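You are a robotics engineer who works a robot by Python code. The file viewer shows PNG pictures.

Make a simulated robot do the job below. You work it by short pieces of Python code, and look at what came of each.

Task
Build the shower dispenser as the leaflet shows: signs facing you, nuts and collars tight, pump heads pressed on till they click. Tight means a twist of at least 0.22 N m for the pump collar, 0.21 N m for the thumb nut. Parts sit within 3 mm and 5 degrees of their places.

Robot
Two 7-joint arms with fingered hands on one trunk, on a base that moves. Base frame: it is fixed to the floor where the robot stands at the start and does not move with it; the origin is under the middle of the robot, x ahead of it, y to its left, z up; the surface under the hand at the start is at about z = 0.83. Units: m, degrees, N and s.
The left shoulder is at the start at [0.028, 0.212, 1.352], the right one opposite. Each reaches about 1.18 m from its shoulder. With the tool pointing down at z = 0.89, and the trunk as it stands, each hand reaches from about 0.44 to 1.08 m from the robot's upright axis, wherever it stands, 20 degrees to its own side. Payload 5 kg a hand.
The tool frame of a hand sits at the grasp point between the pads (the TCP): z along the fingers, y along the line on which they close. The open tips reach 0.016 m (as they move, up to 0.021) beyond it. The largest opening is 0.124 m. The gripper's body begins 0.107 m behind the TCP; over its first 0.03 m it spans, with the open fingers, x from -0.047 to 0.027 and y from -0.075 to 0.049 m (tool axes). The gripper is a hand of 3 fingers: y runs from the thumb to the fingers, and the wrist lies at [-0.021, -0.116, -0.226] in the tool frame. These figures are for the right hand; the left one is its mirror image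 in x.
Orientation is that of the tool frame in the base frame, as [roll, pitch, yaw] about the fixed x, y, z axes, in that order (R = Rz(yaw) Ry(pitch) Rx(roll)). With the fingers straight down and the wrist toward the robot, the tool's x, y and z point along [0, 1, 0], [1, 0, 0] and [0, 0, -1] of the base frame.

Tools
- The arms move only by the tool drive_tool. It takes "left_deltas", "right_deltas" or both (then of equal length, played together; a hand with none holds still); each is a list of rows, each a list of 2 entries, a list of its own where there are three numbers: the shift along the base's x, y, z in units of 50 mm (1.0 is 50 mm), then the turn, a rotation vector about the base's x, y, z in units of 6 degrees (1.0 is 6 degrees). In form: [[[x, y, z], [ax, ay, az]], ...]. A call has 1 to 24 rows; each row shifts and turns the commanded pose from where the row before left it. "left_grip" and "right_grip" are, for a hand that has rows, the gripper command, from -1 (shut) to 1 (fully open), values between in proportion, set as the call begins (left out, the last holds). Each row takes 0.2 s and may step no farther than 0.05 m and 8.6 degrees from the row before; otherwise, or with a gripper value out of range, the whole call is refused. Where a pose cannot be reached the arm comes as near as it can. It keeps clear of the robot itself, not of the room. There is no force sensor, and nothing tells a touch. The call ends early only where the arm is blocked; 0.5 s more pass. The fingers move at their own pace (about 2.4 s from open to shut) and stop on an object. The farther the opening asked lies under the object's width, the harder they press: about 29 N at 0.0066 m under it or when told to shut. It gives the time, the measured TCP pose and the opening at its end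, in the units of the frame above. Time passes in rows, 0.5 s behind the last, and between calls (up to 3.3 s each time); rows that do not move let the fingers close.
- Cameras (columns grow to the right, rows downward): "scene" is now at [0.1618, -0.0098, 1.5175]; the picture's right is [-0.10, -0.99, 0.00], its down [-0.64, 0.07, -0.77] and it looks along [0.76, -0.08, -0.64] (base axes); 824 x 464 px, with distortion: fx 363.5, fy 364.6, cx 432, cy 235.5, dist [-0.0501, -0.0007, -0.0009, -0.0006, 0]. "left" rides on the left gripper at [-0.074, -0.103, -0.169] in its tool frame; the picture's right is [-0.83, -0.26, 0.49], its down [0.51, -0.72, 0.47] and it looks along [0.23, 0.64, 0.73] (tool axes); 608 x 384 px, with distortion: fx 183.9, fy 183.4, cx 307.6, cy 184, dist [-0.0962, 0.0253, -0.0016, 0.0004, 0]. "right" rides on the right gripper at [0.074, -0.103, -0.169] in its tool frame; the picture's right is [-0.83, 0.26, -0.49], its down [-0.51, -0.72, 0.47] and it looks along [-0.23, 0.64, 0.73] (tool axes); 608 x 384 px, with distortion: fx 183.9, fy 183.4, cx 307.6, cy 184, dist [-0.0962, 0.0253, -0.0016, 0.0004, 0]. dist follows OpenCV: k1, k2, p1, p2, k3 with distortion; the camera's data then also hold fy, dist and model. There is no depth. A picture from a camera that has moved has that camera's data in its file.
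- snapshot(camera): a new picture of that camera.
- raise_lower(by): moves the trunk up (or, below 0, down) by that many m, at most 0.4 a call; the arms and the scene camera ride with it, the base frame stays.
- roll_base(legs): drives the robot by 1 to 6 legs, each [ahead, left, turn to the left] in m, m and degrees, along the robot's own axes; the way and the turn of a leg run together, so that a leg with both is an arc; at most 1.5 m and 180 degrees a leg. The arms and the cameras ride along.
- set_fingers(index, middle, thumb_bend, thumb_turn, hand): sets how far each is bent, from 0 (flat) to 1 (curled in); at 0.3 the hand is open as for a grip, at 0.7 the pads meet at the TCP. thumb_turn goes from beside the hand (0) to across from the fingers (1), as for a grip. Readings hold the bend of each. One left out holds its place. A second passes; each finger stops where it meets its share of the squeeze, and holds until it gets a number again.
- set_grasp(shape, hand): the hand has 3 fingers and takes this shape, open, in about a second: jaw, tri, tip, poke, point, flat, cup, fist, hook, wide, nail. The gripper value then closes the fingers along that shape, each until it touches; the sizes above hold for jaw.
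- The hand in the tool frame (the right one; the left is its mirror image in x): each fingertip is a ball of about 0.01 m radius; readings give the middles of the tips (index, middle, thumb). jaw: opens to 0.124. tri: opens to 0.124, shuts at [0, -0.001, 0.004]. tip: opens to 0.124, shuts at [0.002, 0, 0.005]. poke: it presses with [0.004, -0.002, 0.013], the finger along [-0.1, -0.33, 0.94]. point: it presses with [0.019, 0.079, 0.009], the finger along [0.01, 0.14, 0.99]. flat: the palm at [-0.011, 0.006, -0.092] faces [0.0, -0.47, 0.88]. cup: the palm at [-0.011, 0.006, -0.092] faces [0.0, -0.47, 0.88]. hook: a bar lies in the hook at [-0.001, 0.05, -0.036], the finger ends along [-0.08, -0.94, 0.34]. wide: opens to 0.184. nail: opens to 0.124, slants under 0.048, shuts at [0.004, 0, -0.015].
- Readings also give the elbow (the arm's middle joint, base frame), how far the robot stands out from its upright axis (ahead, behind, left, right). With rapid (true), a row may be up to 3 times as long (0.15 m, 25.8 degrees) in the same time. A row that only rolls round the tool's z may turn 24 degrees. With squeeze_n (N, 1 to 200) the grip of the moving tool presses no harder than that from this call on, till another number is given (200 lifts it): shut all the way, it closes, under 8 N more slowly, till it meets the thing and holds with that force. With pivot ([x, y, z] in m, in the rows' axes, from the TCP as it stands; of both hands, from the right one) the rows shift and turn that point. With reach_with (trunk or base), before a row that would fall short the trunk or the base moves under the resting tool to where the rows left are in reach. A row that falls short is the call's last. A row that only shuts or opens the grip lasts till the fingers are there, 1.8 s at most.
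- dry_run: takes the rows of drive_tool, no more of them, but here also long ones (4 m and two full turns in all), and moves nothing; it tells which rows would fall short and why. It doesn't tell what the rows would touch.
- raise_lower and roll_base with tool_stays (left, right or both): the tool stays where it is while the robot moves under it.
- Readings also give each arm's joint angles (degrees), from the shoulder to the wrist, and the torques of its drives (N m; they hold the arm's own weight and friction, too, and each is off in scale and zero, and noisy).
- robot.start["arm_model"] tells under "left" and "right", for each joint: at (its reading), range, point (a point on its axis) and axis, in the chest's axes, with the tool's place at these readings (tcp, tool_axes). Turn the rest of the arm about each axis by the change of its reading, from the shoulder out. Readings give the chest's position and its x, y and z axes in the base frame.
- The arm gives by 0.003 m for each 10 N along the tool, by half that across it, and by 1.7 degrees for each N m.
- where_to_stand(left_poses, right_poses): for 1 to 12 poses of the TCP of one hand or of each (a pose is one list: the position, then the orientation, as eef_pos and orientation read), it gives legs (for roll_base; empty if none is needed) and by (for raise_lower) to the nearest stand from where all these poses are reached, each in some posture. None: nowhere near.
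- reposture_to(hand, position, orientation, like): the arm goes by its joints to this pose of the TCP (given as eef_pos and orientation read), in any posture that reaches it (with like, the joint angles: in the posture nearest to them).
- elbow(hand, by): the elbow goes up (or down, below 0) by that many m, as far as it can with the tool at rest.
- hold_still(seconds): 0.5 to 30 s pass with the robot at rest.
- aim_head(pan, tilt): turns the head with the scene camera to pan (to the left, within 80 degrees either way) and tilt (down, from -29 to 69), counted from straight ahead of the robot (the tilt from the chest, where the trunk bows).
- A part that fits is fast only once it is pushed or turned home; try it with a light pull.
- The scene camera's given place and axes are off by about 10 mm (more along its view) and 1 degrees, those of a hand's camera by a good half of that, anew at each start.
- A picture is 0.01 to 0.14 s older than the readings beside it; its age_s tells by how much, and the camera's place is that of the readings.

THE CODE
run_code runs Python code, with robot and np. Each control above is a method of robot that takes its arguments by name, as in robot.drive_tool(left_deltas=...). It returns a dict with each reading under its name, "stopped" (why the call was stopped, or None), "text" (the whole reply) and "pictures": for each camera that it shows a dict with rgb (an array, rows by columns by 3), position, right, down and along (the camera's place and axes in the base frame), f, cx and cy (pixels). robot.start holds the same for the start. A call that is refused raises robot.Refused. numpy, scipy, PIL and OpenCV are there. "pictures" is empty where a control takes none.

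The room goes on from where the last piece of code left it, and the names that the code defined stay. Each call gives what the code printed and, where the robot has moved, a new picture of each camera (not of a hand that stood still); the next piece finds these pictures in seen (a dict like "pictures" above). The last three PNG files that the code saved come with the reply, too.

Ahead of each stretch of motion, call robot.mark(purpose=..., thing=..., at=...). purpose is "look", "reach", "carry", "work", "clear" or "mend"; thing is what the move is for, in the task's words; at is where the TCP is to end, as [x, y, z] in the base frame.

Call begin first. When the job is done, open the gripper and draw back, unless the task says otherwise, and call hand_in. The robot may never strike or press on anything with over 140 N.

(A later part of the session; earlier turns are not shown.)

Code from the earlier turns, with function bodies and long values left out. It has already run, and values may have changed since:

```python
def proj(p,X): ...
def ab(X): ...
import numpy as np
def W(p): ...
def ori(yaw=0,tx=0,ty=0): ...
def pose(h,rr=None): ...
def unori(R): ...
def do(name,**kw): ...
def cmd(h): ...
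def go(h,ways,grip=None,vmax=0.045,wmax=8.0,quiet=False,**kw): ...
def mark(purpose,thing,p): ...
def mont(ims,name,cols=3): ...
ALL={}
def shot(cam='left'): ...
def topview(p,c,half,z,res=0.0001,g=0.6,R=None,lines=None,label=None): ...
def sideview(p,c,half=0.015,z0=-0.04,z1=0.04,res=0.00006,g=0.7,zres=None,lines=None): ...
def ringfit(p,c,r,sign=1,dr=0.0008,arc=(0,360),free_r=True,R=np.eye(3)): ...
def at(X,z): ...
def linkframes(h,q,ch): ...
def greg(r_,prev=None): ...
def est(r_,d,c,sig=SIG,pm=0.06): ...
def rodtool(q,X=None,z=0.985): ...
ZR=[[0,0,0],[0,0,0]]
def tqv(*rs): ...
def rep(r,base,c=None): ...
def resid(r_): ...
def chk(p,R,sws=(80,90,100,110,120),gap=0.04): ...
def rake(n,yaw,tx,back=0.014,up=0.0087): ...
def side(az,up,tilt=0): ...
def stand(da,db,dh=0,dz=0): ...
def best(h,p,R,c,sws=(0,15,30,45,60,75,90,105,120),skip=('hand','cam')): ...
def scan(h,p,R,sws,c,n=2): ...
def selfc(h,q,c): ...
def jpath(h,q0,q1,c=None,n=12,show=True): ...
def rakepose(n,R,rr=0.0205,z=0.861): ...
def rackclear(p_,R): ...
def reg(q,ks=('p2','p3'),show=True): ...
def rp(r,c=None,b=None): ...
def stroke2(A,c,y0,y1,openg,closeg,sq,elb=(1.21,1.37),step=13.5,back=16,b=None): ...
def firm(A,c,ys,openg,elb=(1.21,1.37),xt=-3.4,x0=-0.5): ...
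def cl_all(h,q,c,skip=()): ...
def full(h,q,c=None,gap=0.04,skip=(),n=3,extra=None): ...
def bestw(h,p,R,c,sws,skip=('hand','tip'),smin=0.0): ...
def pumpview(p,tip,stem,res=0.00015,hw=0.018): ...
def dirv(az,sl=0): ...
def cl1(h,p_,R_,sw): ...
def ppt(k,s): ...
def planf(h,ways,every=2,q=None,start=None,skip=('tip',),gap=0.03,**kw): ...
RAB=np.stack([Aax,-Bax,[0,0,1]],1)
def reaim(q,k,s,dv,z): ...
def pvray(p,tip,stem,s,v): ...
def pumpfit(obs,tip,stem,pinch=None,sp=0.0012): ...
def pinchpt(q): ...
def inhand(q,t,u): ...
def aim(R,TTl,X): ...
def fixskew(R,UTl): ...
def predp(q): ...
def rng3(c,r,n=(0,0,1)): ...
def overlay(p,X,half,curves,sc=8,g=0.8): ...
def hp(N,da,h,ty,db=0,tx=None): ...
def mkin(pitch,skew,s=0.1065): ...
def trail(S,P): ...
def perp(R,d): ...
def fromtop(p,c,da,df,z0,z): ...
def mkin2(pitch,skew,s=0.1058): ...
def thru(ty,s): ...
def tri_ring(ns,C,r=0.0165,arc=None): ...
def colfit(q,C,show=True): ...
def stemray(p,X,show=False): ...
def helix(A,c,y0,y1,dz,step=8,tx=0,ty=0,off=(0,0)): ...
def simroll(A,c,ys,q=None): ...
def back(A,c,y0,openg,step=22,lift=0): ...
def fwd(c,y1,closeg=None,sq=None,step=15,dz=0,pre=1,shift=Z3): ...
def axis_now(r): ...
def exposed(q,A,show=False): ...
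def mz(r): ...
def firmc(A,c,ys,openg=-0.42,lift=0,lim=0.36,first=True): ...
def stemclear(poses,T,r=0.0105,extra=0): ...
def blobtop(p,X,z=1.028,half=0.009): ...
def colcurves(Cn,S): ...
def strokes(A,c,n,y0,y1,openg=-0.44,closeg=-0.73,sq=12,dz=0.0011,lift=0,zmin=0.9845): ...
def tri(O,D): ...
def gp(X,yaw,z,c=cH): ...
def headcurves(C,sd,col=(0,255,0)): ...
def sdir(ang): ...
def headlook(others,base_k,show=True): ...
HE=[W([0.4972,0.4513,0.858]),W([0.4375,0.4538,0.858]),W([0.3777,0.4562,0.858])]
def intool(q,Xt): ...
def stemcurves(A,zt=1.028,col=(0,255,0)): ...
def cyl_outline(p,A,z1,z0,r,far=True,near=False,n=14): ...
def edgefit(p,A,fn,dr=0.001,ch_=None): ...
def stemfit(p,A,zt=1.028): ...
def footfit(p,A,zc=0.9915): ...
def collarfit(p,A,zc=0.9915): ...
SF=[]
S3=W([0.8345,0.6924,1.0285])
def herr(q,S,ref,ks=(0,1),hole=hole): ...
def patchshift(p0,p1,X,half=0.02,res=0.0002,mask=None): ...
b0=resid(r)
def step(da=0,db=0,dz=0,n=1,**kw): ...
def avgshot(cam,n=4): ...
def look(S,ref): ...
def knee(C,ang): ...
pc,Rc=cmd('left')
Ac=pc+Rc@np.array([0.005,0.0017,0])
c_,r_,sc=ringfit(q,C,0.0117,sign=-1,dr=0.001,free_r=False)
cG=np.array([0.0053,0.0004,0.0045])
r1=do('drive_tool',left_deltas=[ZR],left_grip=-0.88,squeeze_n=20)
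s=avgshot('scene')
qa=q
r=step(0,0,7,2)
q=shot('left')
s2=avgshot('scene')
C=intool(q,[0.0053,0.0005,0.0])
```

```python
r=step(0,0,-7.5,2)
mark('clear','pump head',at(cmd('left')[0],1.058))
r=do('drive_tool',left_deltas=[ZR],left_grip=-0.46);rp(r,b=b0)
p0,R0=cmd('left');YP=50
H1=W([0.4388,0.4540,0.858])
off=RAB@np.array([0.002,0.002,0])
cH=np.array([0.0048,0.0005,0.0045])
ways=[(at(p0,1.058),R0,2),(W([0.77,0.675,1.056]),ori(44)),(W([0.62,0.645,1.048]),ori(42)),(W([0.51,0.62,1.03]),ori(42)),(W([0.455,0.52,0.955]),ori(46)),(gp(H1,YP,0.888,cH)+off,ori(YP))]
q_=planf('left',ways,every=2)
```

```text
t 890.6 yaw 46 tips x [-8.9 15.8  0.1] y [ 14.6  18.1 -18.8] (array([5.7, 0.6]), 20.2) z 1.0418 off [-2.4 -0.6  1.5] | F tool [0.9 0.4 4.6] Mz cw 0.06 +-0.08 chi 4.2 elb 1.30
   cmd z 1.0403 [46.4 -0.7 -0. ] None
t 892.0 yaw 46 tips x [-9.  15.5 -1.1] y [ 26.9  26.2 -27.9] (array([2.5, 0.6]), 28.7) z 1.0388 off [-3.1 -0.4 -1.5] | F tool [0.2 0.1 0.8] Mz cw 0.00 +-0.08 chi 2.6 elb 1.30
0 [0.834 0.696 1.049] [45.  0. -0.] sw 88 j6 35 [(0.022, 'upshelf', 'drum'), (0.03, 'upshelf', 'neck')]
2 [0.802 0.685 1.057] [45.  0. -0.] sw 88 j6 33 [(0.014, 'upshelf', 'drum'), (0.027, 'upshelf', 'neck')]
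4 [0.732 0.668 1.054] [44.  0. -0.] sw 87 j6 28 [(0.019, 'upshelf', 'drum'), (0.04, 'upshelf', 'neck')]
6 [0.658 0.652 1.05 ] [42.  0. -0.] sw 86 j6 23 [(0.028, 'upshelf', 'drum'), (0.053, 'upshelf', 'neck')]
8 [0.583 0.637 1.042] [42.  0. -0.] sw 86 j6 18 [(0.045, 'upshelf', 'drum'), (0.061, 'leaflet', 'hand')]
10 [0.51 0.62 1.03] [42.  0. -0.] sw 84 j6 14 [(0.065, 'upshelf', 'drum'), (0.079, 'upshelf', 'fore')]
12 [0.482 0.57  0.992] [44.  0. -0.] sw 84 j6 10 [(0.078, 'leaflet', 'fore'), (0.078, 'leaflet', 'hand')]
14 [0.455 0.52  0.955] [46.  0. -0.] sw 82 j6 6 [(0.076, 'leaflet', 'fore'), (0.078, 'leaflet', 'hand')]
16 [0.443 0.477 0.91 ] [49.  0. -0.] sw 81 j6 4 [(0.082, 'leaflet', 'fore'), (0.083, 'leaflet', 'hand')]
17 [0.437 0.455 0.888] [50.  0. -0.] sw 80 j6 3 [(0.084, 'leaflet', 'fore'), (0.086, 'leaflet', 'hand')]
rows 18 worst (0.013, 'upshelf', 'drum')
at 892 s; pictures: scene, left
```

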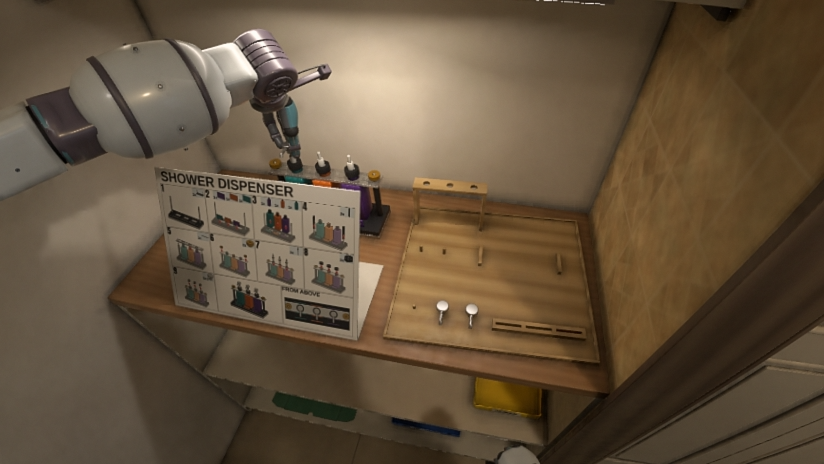

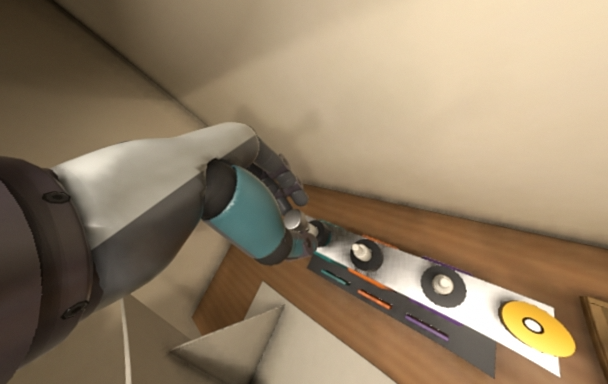

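```python
q=avgshot('left');s3=avgshot('scene')
print([n for n in ALL if n[0]=='S'][-24:],[ (n,round(unori(ALL[n]['pose'][1])[0])) for n in ALL if n[0]=='L'][-14:])
def centroid(p,X,h=3,thr=None):
    uv=np.ravel(proj(p,X));x0,y0=int(round(uv[0])),int(round(uv[1]));G=p['rgb'].astype(float).mean(2)
    P=G[y0-h:y0+h+1,x0-h:x0+h+1];j,i=np.unravel_index(P.argmax(),P.shape);x0+=i-h;y0+=j-h
    P=G[y0-1:y0+2,x0-1:x0+2];w=(P-P.min())**2;return np.array([x0+(w.sum(0)@[-1,0,1])/w.sum(),y0+(w.sum(1)@[-1,0,1])/w.sum()])
NUT=W([0.886,0.691,0.985])
for p in (s,s2,s3):
    print(p['name'],(centroid(p,knee(at(S3,1.038),-1))-centroid(p,NUT,2)).round(2))
ims=[sideview(ALL[n],at(S3,1.02),half=0.025,z0=-0.045,z1=0.04,res=0.00012,zres=0.00012) for n in ('L249','L250',q['name'])]
ims+=[overlay(p,at(S3,1.02),20,[],sc=11) for p in (s,s2,s3)]
mont(ims,'a.png',3)
```

```text
['S112', 'S113', 'S114', 'S115', 'S116', 'S117', 'S118', 'S119', 'S120', 'S121', 'S122', 'S123', 'S124', 'S125', 'S126', 'S127', 'S128', 'S129', 'S130', 'S131', 'S132', 'S133', 'S134', 'S135'] [('L243', 48), ('L244', 47), ('L245', 47), ('L246', 47), ('L247', 47), ('L248', 47), ('L249', 47), ('L250', 60), ('L251', 46), ('L252', 46), ('L253', 46), ('L254', 46), ('L255', 46), ('L256', 46)]
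S127 [ 6.24 -7.74]
S131 [ 5.78 -8.69]
S135 [ 5.89 -8.75]
at 892 s; pictures: a.png
```

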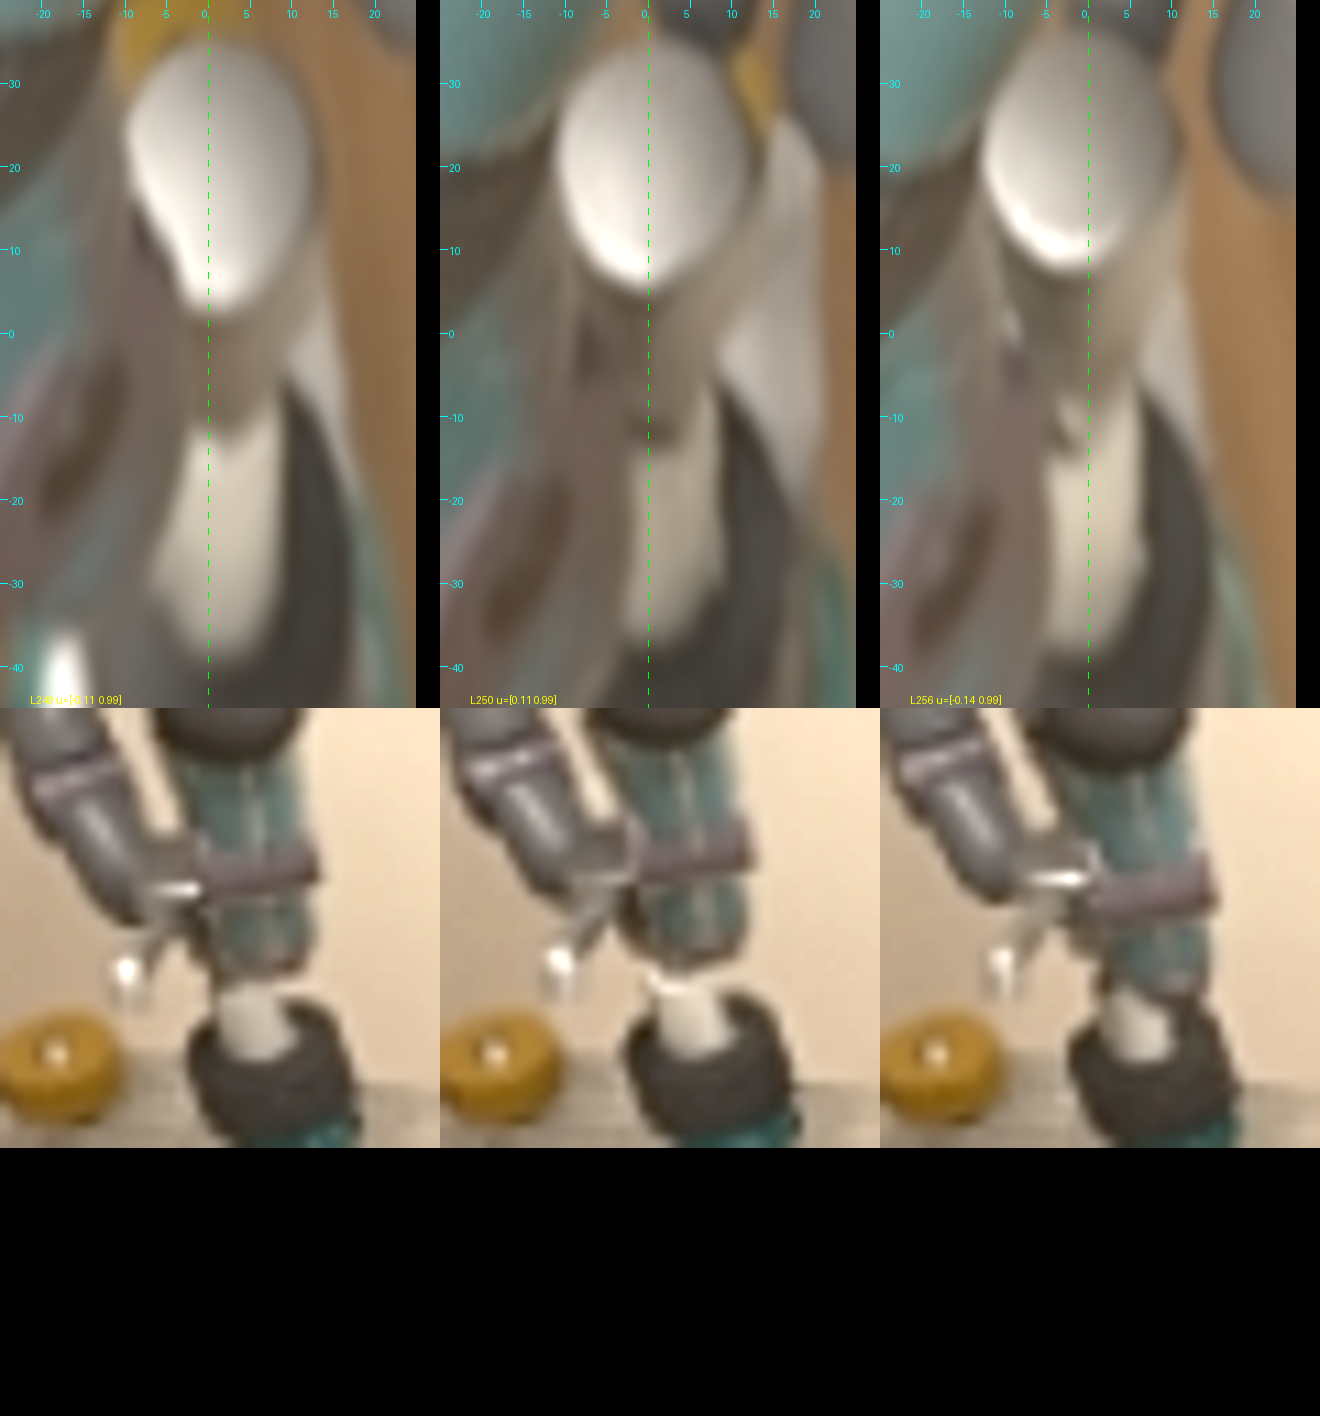

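```python
YP=47
ways=[(at(p0,1.0615),R0,2),(W([0.785,0.682,1.060]),ori(44)),(W([0.62,0.645,1.048]),ori(42)),(W([0.51,0.62,1.03]),ori(42)),(W([0.455,0.52,0.955]),ori(44)),(gp(H1,YP,0.886,cH)+off,ori(YP))]
q_=planf('left',ways,every=30)
mark('reach','pump head',gp(H1,YP,0.859,cH))
r=go('left',ways);rp(r)
q,X=headlook((2,),1)
mont([overlay(q,X,36,headcurves(X,sdir(2.5)),sc=9),overlay(q,X,36,[],sc=9),sideview(q,at(HE[0],0.839),half=0.015,z0=-0.015,z1=0.025,res=0.00007,zres=0.00007)],'a.png',3)
```

```text
0 [0.834 0.696 1.051] [45.  0. -0.] sw 88 j6 35 [(0.02, 'upshelf', 'drum'), (0.028, 'upshelf', 'neck')]
17 [0.437 0.455 0.886] [47.  0. -0.] sw 80 j6 4 [(0.086, 'leaflet', 'fore'), (0.088, 'leaflet', 'hand')]
rows 18 worst (0.01, 'upshelf', 'drum')
t 896.2 stop None | left tcp [0.4342 0.4529 0.8831] ori [48.  -0.3  0.3] gap 0.0338 sw 84 q [  81.3   28.6  -98.5  117.6   37.2 -109.7  133.8] tq [33.81, -1.53, 17.74, 6.89, -1.08, -1.25, 0.4] (0.082, 'leaflet', 'fore')
   err mm [-3.  -2.3 -2.9] deg [-0.42  0.02  1.  ]
t 896.2 yaw 48 tips x [-9.  14.3 -1.1] y [ 26.9  26.  -27.9] (array([1.6, 0.5]), 28.5) z 0.8831 off [-3.  -2.3 -2.9] | F tool [ 0.5  0.4 -0.3] Mz cw -0.07 +-0.09 chi 17.6 elb 1.18
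2 [0.3791 0.456  0.858 ] 0.0118 0.82
L257 [0.4389 0.4536 0.858 ] tool [ 1.1  2.5 25.6]
at 896 s; pictures: scene, left, a.png
```

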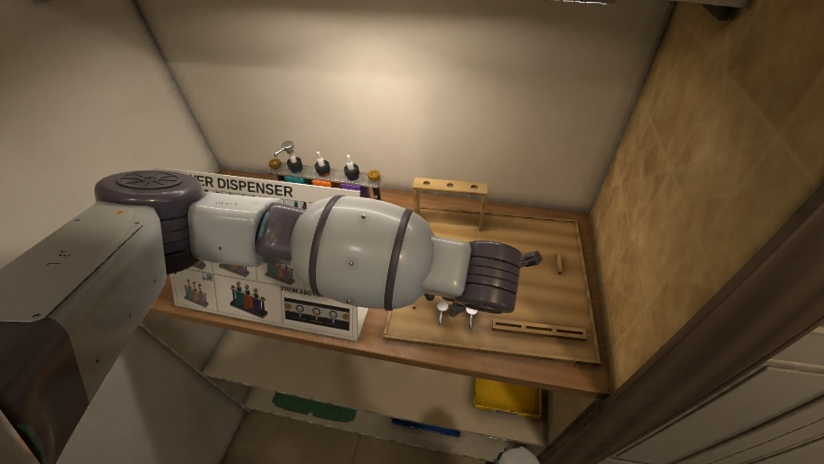

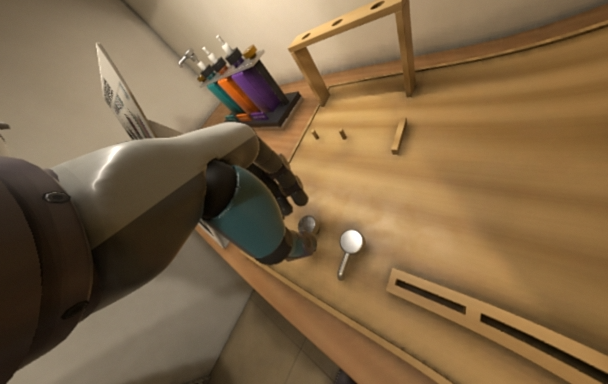

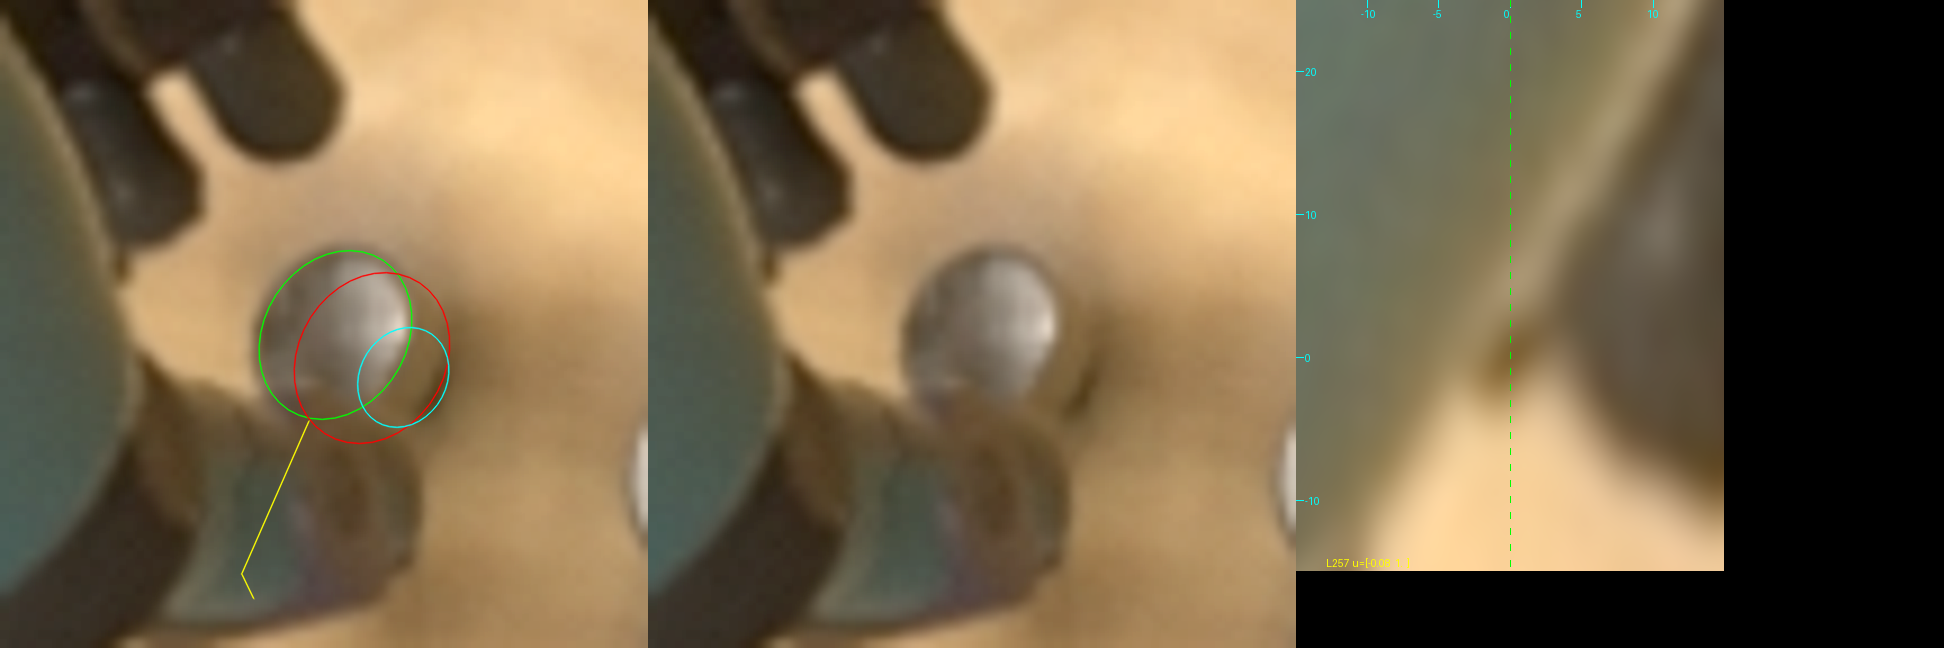

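```python
pc,Rc=cmd('left');tgt=at(pc+Rc@np.array([-0.0033,0.0023,0]),0.8605)
r=go('left',[(at(tgt,0.875),ori(YP),1),(tgt,ori(YP),2)],quiet=True);rp(r)
q,X=headlook((2,),1)
mont([overlay(q,X,30,headcurves(X,sdir(2.5)),sc=10),overlay(q,X,30,[],sc=10)],'a.png',2)
```

```text
t 897.4 yaw 48 tips x [-9.  14.3 -1.1] y [ 26.9  26.  -27.9] (array([1.6, 0.5]), 28.5) z 0.8575 off [-2.8 -1.1 -3. ] | F tool [ 0.   0.1 -0.4] Mz cw -0.06 +-0.09 chi 15.3 elb 1.17
2 [0.3796 0.457  0.858 ] 0.0119 0.81
L258 [0.4394 0.4546 0.858 ] tool [ 4.7 -0.6 -0.2]
at 897 s; pictures: scene, left, a.png
```

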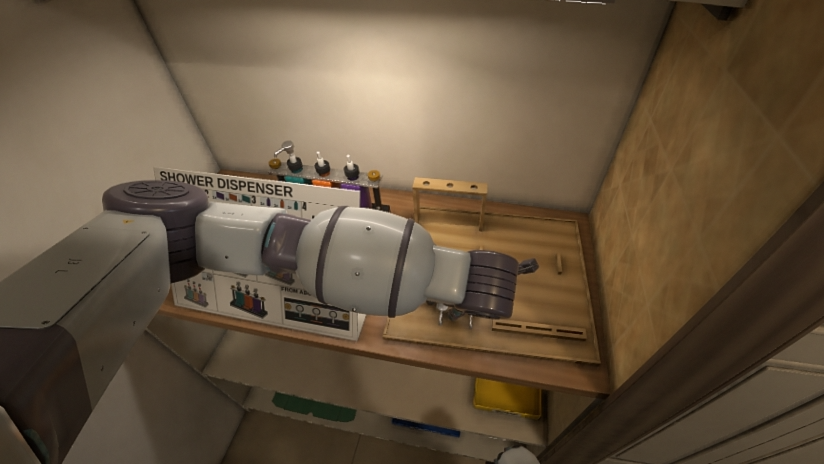

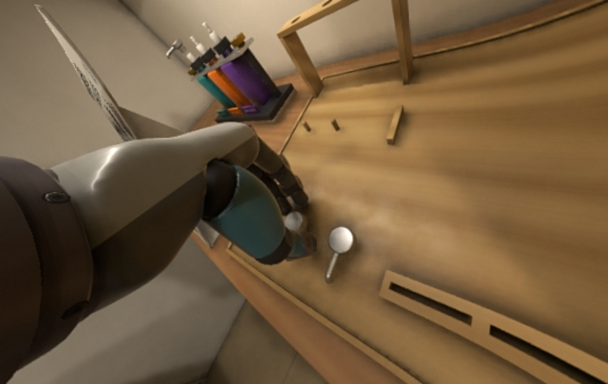

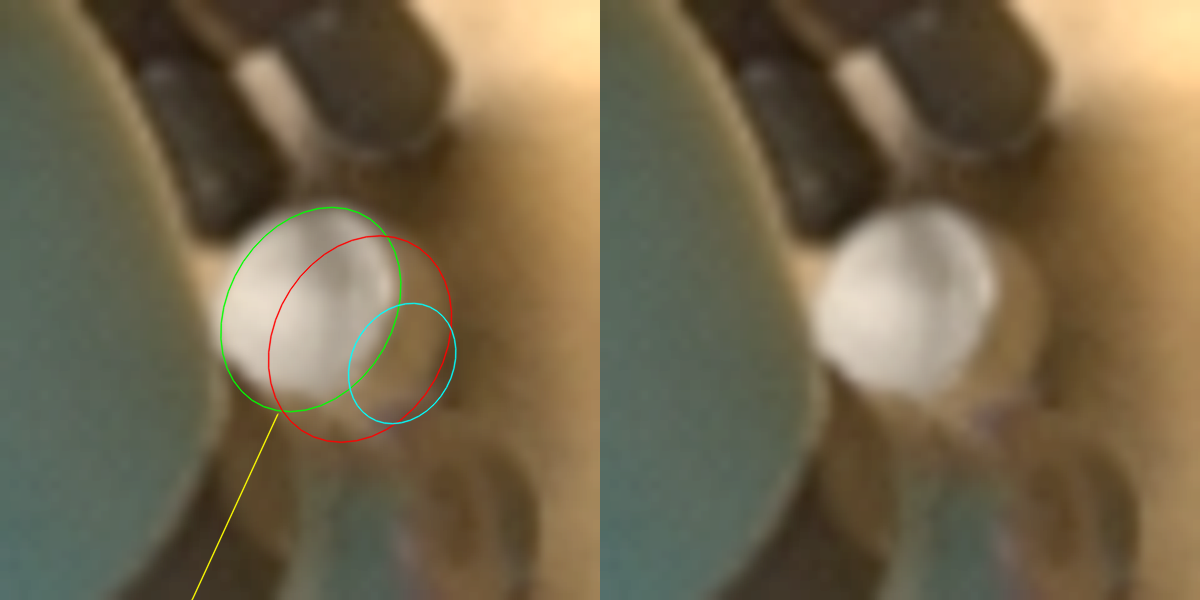

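```python
r=do('drive_tool',left_deltas=[ZR],left_grip=-0.88,squeeze_n=11);rp(r);ypick=unori(pose('left')[1])[0];qg=shot('left');print(ypick,qg['pose'][0][2])
assert 0.015<r['left_finger_gap']<0.021,r['left_finger_gap']
YQ=round(ypick-3.5-0.9,1);p0=cmd('left')[0]
V2=W([0.760,0.659,1.056])
ways=[(at(p0,0.885),ori(YP),2),(W([0.455,0.53,0.965]),ori(45)),(W([0.515,0.62,1.03]),ori(YQ)),(W([0.62,0.642,1.048]),ori(YQ)),(W([0.725,0.652,1.054]),ori(YQ)),(V2,ori(YQ),2)]
mark('carry','pump head',at(SF[1],1.04))
r=go('left',ways);rp(r);q=avgshot('left');s=avgshot('scene')
a=stemfit(q,SF[1],1.0285);b=collarfit(q,SF[1]);print(ab(a[0]).round(4),a[1:],ab(b[0]).round(4),b[1:])
C=intool(q,[0.0055,0.0002,-0.0005]);Pn,Rn=pose('left');C2=Pn+Rn@np.array([0.0055,0.0002,-0.0005])
mont([overlay(q,C,30,headcurves(C,sdir(-1)),sc=10),overlay(q,at(a[0],1.015),24,stemcurves(a[0],1.0285),sc=12),overlay(s,C2,24,headcurves(C2,sdir(-1))+headcurves(at(S3,1.041),sdir(-1)),sc=12),overlay(q,at(S3,1.03),36,headcurves(at(S3,1.041),sdir(-1)),sc=8)],'a.png',2)
```

```text
t 898.5 yaw 48 tips x [-7.9 16.2 -1.5] y [ 15.4  19.2 -19.5] (array([6.9, 0.1]), 21.3) z 0.8579 off [-2.4 -2.5 -2.6] | F tool [0.3 2.2 0. ] Mz cw -0.11 +-0.09 chi 12.7 elb 1.17
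47.90104720499436 0.856894615246941
t 902.2 stop None | left tcp [0.7584 0.6584 1.053 ] ori [44.1 -0.3  0.1] gap 0.0157 sw 91 q [ 96.8  54.5 -89.6 100.1  47.7 -84.3  89.9] tq [37.48, -0.67, 20.7, 2.23, -1.44, -0.37, 0.44] (0.024, 'upshelf', 'wrist')
   err mm [-1.6 -0.6 -3. ] deg [-0.29  0.14  0.6 ]
t 902.2 yaw 44 tips x [-8.5 16.1  0.3] y [ 15.   18.6 -19.2] (array([6.2, 0.5]), 20.6) z 1.0530 off [-1.6 -0.6 -3. ] | F tool [-0.1 -0.6 -0.4] Mz cw -0.08 +-0.08 chi 5.3 elb 1.31
[0.7641 0.6917 1.0285] (np.float64(-0.42471886682187676), np.float64(0.813294358940571)) [0.765  0.692  0.9915] (np.float64(0.2910183925831572), np.float64(0.40790489261675544))
at 902 s; pictures: scene, left, a.png
```

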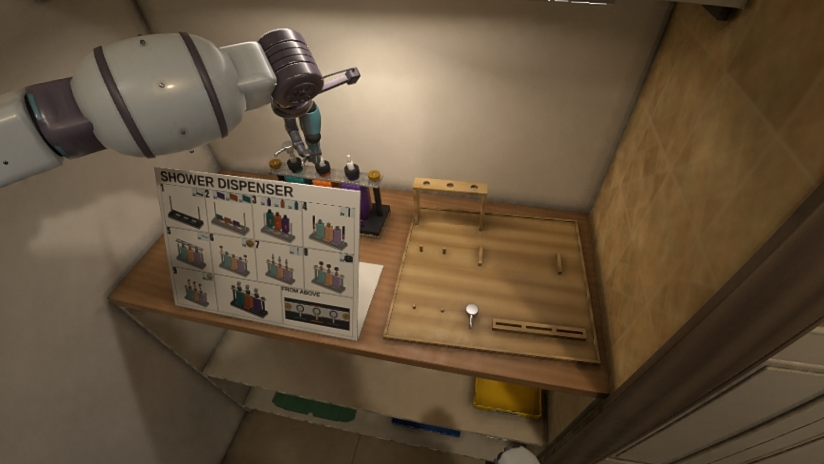

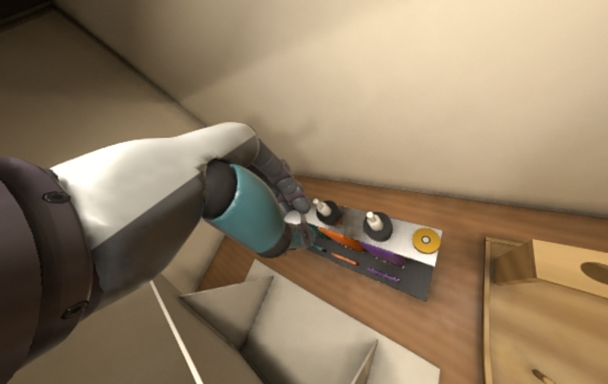

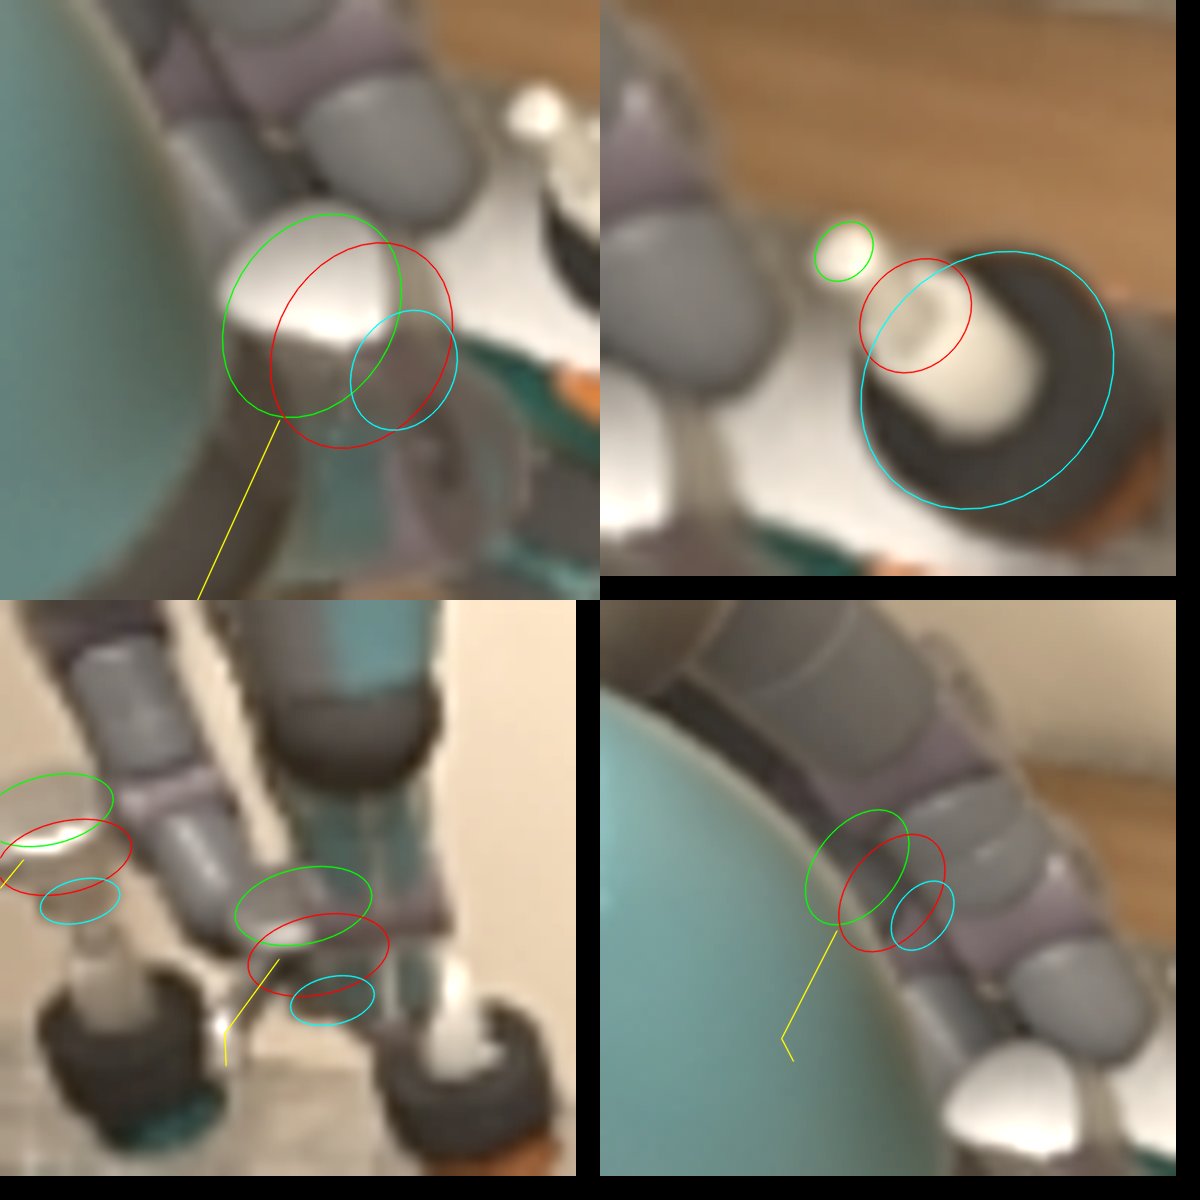

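```python
hole=np.array([0.006,0.0006,0.0])
S2=W([0.7643,0.6918,1.0285]);a1=stemfit(q,SF[0],1.0285);b1=collarfit(q,SF[0]);print(ab(a1[0]).round(4),a1[1:],ab(b1[0]).round(4),b1[1:])
REF2=[a1[0]];qref=q;REFC=b1[0]
e=herr(q,S2,REF2,hole=hole)+RAB@np.array([0.0008,0.001,0])
pc,Rc=cmd('left');tgt=at(pc+e,1.055)
r=go('left',[(at(pc+0.7*e,1.056),Rc,1),(tgt,Rc,1)],quiet=True);rp(r);b0=resid(r);q=avgshot('left');e=herr(q,S2,REF2,hole=hole)
print('collar ref',(ab(collarfit(q,REFC)[0]-REFC)*1000).round(1),'nut',patchshift(qref,q,W([0.6355,0.688,0.985]),half=0.018))
mont([topview(p,S2,(0.028,0.028),0.9915,res=0.0001,R=RAB,lines=[rng3(at(S2,0.9915),0.017)]) for p in (qref,q)]+[topview(p,REF2[0],(0.028,0.028),1.0285,res=0.0001,R=RAB,g=1.2,lines=[rng3(REF2[0],0.0035)]) for p in (qref,q)],'a.png',2)
```

```text
[0.6921 0.6901 1.0285] (np.float64(-0.2682101012890462), np.float64(1.3226358075389848)) [0.6917 0.6901 0.9915] (np.float64(0.6142797263147043), np.float64(0.34957412678775274))
L263 shift of refs [-0.  0.  0.] stem-head [ 0.1 37.5  0. ] cam z 1.0534
t 903.3 yaw 44 tips x [-8.5 16.   0.3] y [ 15.   19.  -19.2] (array([6.4, 0.6]), 20.7) z 1.0528 off [-2.9 -0.1 -2.2] | F tool [-0.3 -0.5 -0.3] Mz cw -0.04 +-0.08 chi 3.1 elb 1.31
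L267 shift of refs [-0.2 -1.   0. ] stem-head [ 0.2 -0.   0. ] cam z 1.0528
collar ref [-0.1  0.   0. ] nut (array([0.06, 0.2 ]), np.float64(0.925))
at 903 s; pictures: scene, left, a.png
```

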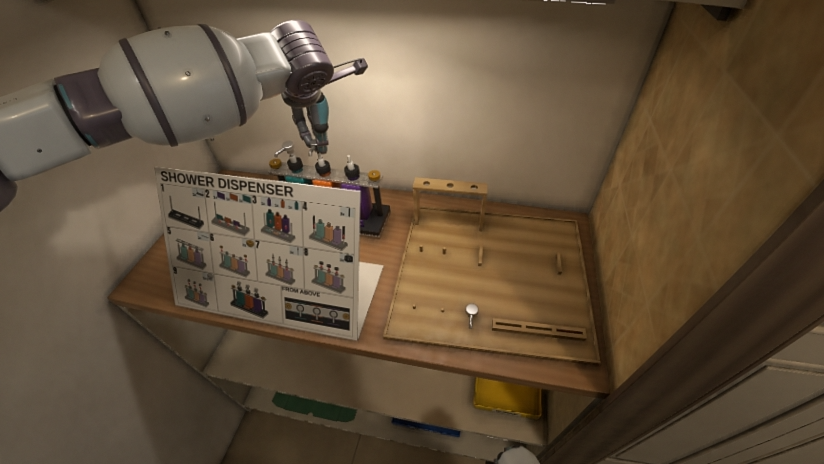

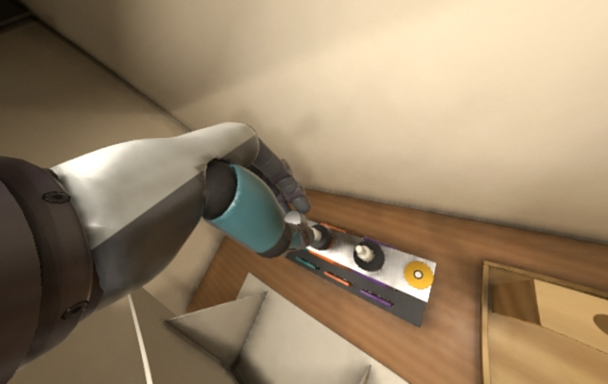

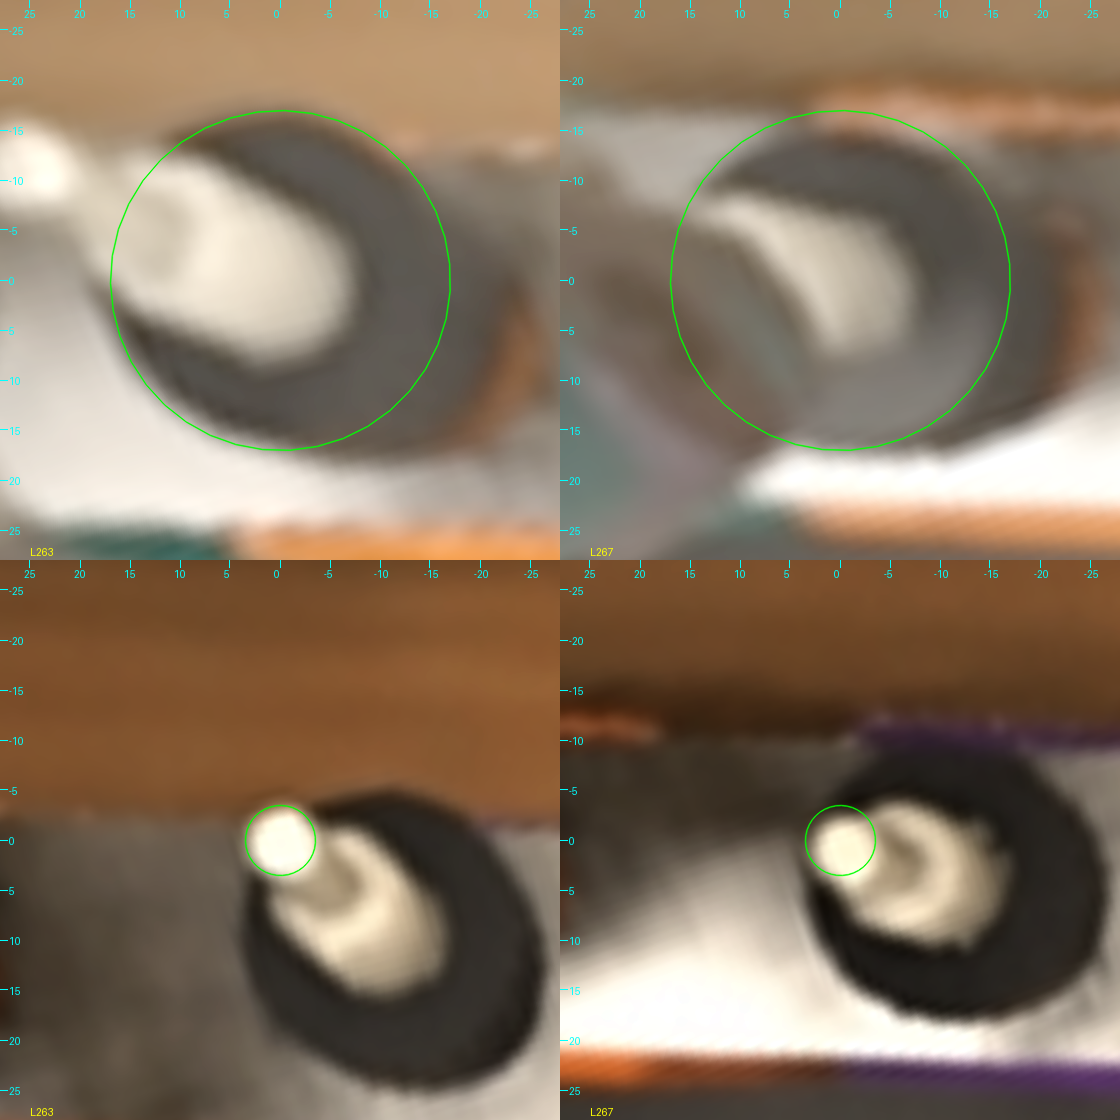

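```python
mark('work','pump head',at(cmd('left')[0],1.036))
r=step(0,0,-8,3);q=look(S2,REF2)
```

```text
t 904.3 yaw 44 tips x [-7.9 15.7  0.5] y [ 14.3  19.4 -18.3] (array([7.4, 0.8]), 20.3) z 1.0482 off [-2.8 -0.1  1.2] | F tool [ 1.1 -0.5  6.2] Mz cw 0.01 +-0.08 chi 8.2 elb 1.31
   cmd z 1.0470 [44.1 -0.4 -0. ] None
L268 shift of refs [ 0.  -0.2  0. ] stem-head [ 1.7 -0.7  0. ] cam z 1.0473
at 904 s; pictures: scene, left, a.png
```

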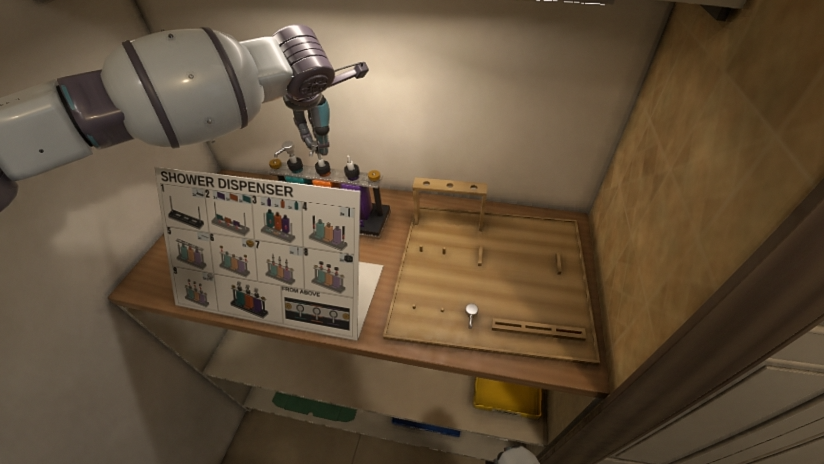

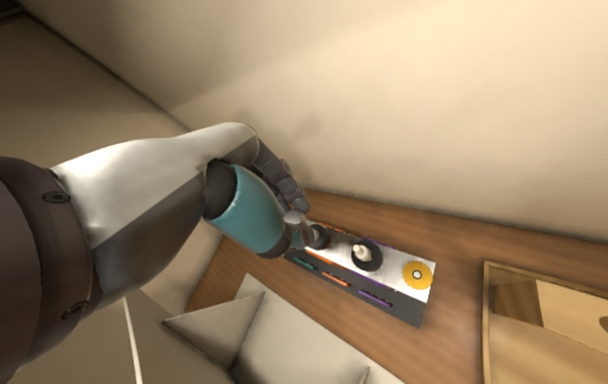

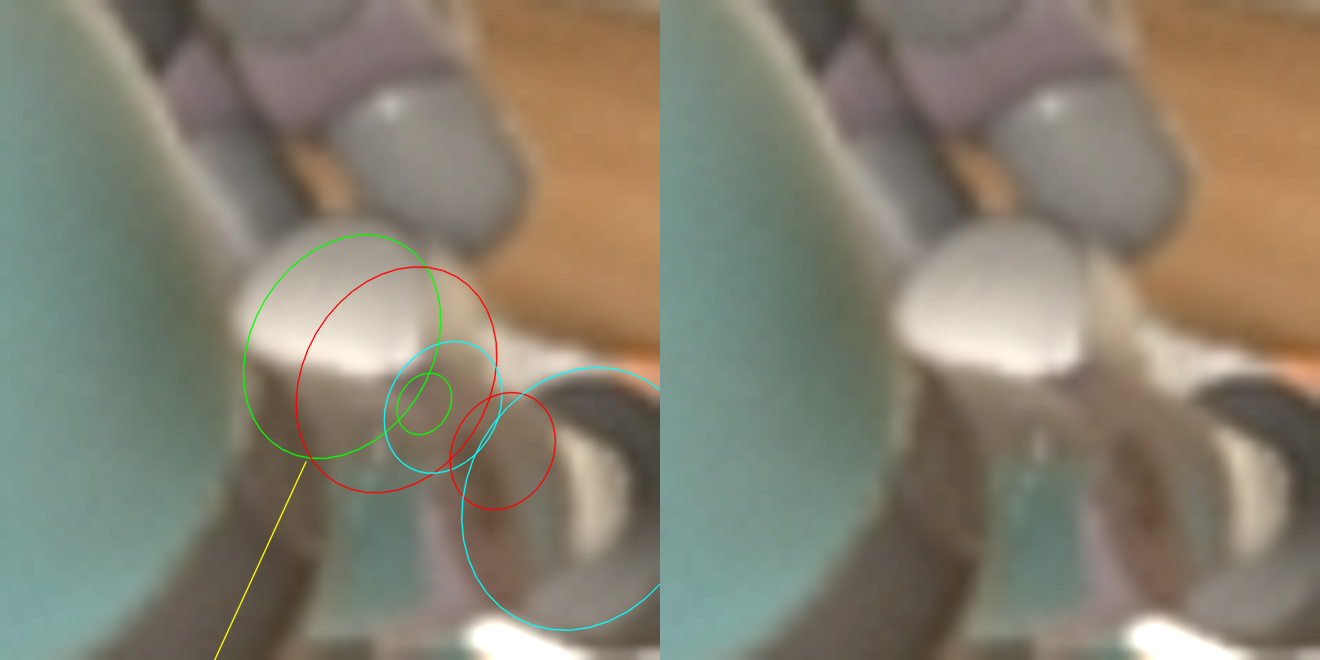

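```python
q=avgshot('left');s=avgshot('scene')
def headfit(p,zt=-0.0007):
    C=intool(p,[0.0055,0.0002,zt]);Rt=p['pose'][1]
    def fn(X,dr):
        t=np.radians(np.r_[np.linspace(-10,215,40)]);N=np.stack([np.cos(t),np.sin(t),0*t],1)@Rt.T;return X+N*(0.0118),N
    X,dr,sc=edgefit(p,C,fn);return X,(Rt.T@(X-p['pose'][0])*1000).round(1),round(sc,2)
ims=[]
for n,S in (('L239',S3),('L240',S3),('L241',S3),('L267',S2),('L268',S2),(q['name'],S2)):
    p=ALL[n];h=headfit(p);print(n,h[1:],'z %.4f'%p['pose'][0][2]);A=intool(p,[0.0055,0.0002,0])
    ims.append(topview(p,A,(0.026,0.026),0.9915,res=0.00011,R=RAB,lines=[rng3(at(A,0.9915),0.0165),rng3(at(A,0.9915),0.007)]))
mont(ims,'a.png',3)
Pn,Rn=pose('left');C2=Pn+Rn@np.array([0.006,0.0006,-0.002])
mont([overlay(s,at(S2,1.025),24,headcurves(at(S2,C2[2]),sdir(-1))+stemcurves(S2,1.0285),sc=14),overlay(s,at(S2,1.025),24,[],sc=14)],'b.png',2)
```

```text
L239 (array([ 5.5,  1.3, -0.7]), np.float64(0.3)) z 1.0528
L240 (array([ 5.5,  1.7, -0.7]), np.float64(0.29)) z 1.0454
L241 (array([ 6.1,  1.6, -0.7]), np.float64(0.26)) z 1.0428
L267 (array([ 6.7,  1.8, -0.7]), np.float64(0.44)) z 1.0528
L268 (array([ 6.7,  3. , -0.7]), np.float64(0.3)) z 1.0473
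L272 (array([ 6.8,  3. , -0.7]), np.float64(0.31)) z 1.0473
at 904 s; pictures: a.png, b.png
```

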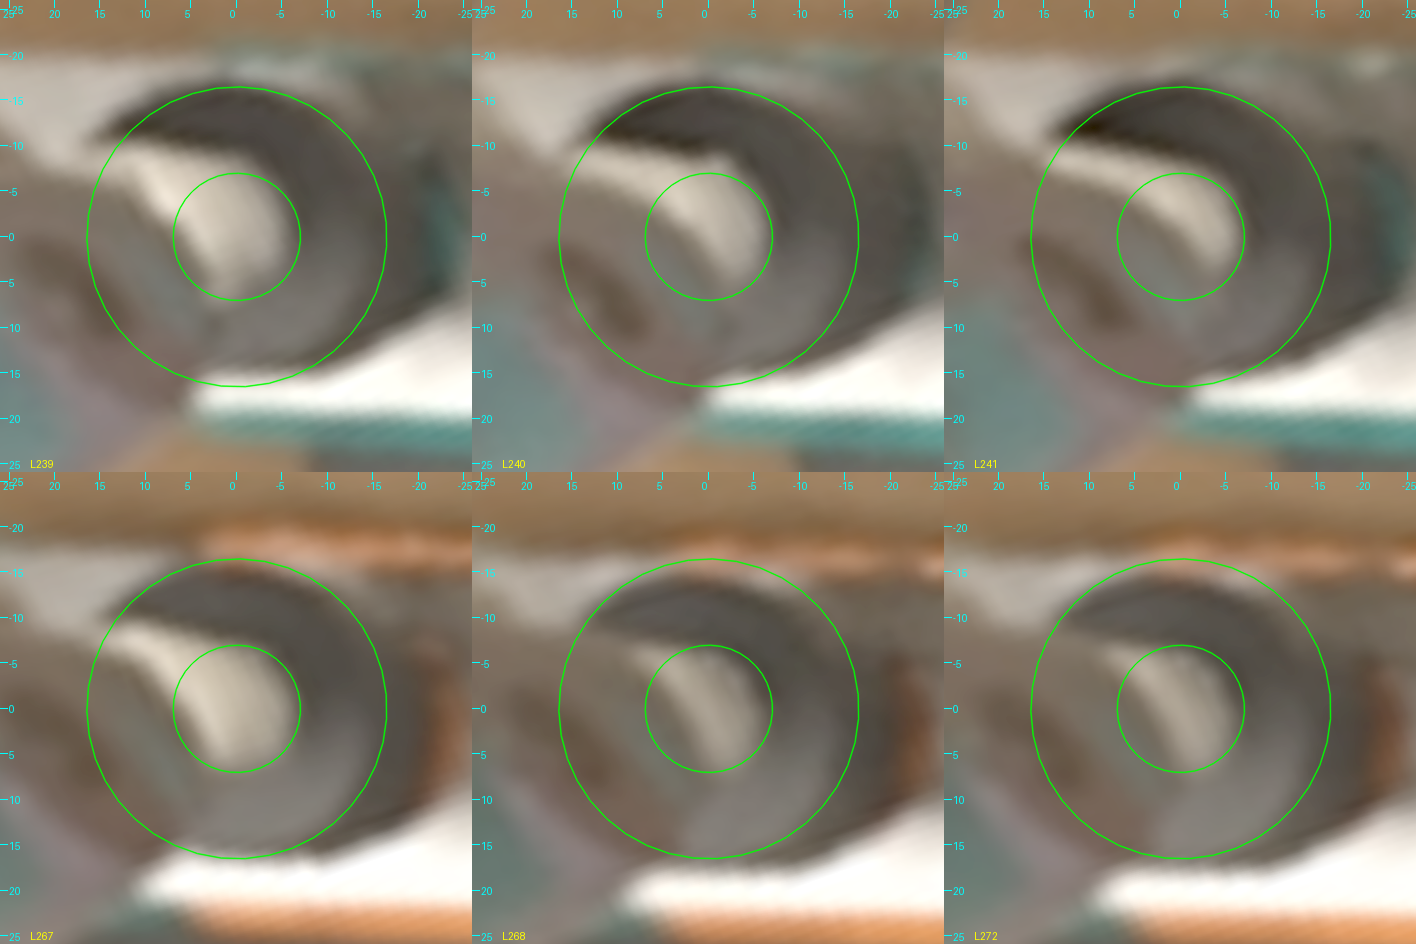

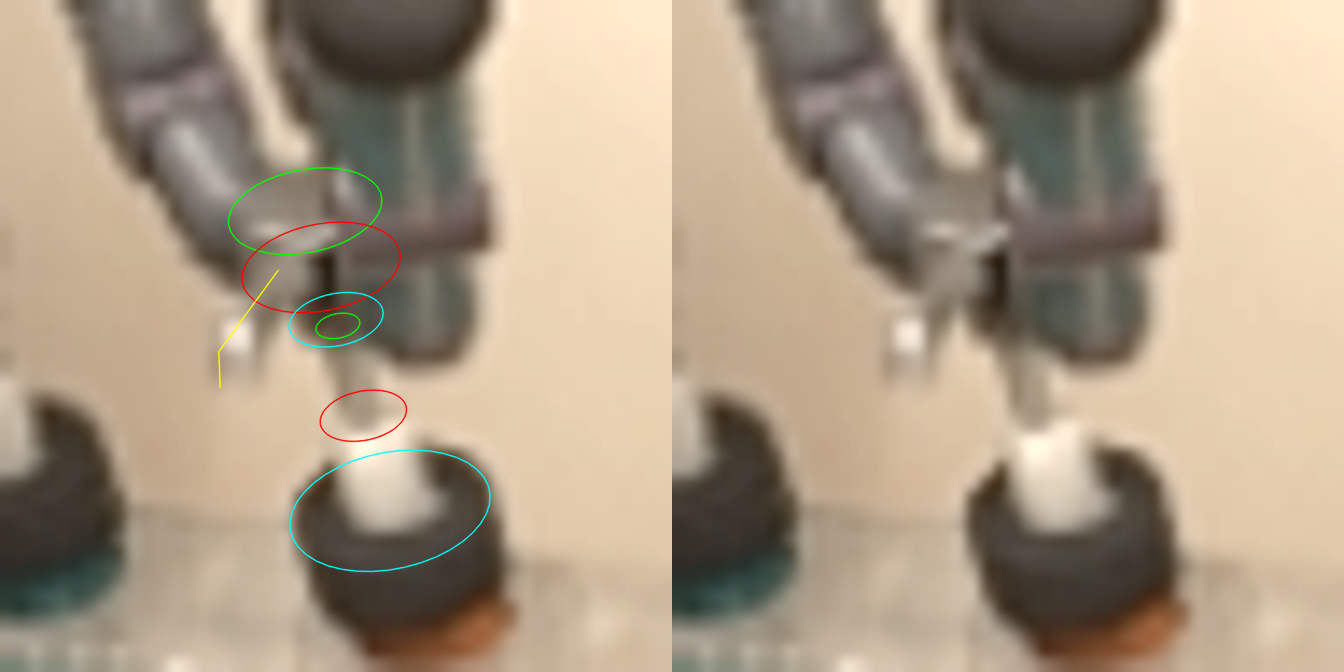

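```python
pc,Rc=cmd('left');d=RAB@np.array([-0.0004,-0.002,0])
r=go('left',[(pc+[0,0,0.0055],Rc,1),(pc+d+[0,0,0.0055],Rc,1)],quiet=True);rp(r,b=b0)
q=avgshot('left');s=avgshot('scene');print(headfit(q)[1:],q['pose'][0][2])
def views(q,s,S):
    A=intool(q,[0.0055,0.0002,0]);C=intool(q,[0.0055,0.0002,-0.0007]);zt=0.5*(q['pose'][0][2]+pose('left')[0][2])+0.001
    mont([topview(q,A,(0.026,0.026),0.9915,res=0.00009,R=RAB,lines=[rng3(at(A,0.9915),0.0165),rng3(at(A,0.9915),0.007)]),overlay(q,C,24,headcurves(C,sdir(-1)),sc=12),overlay(s,at(S,1.025),24,headcurves(at(S,zt),sdir(-1))+stemcurves(S,1.0285),sc=12),overlay(s,at(S,1.025),24,[],sc=12)],'a.png',2)
views(q,s,S2)
```

```text
t 905.3 yaw 44 tips x [-9.1 15.6  0. ] y [ 14.7  18.8 -19.4] (array([6. , 0.5]), 20.7) z 1.0499 off [-3.1 -0.7 -2.6] | F tool [-0.1  0.1  0. ] Mz cw -0.05 +-0.08 chi 0.3 elb 1.31
(array([ 6.5,  2. , -0.7]), np.float64(0.39)) 1.0490328070546333
at 905 s; pictures: scene, a.png
```

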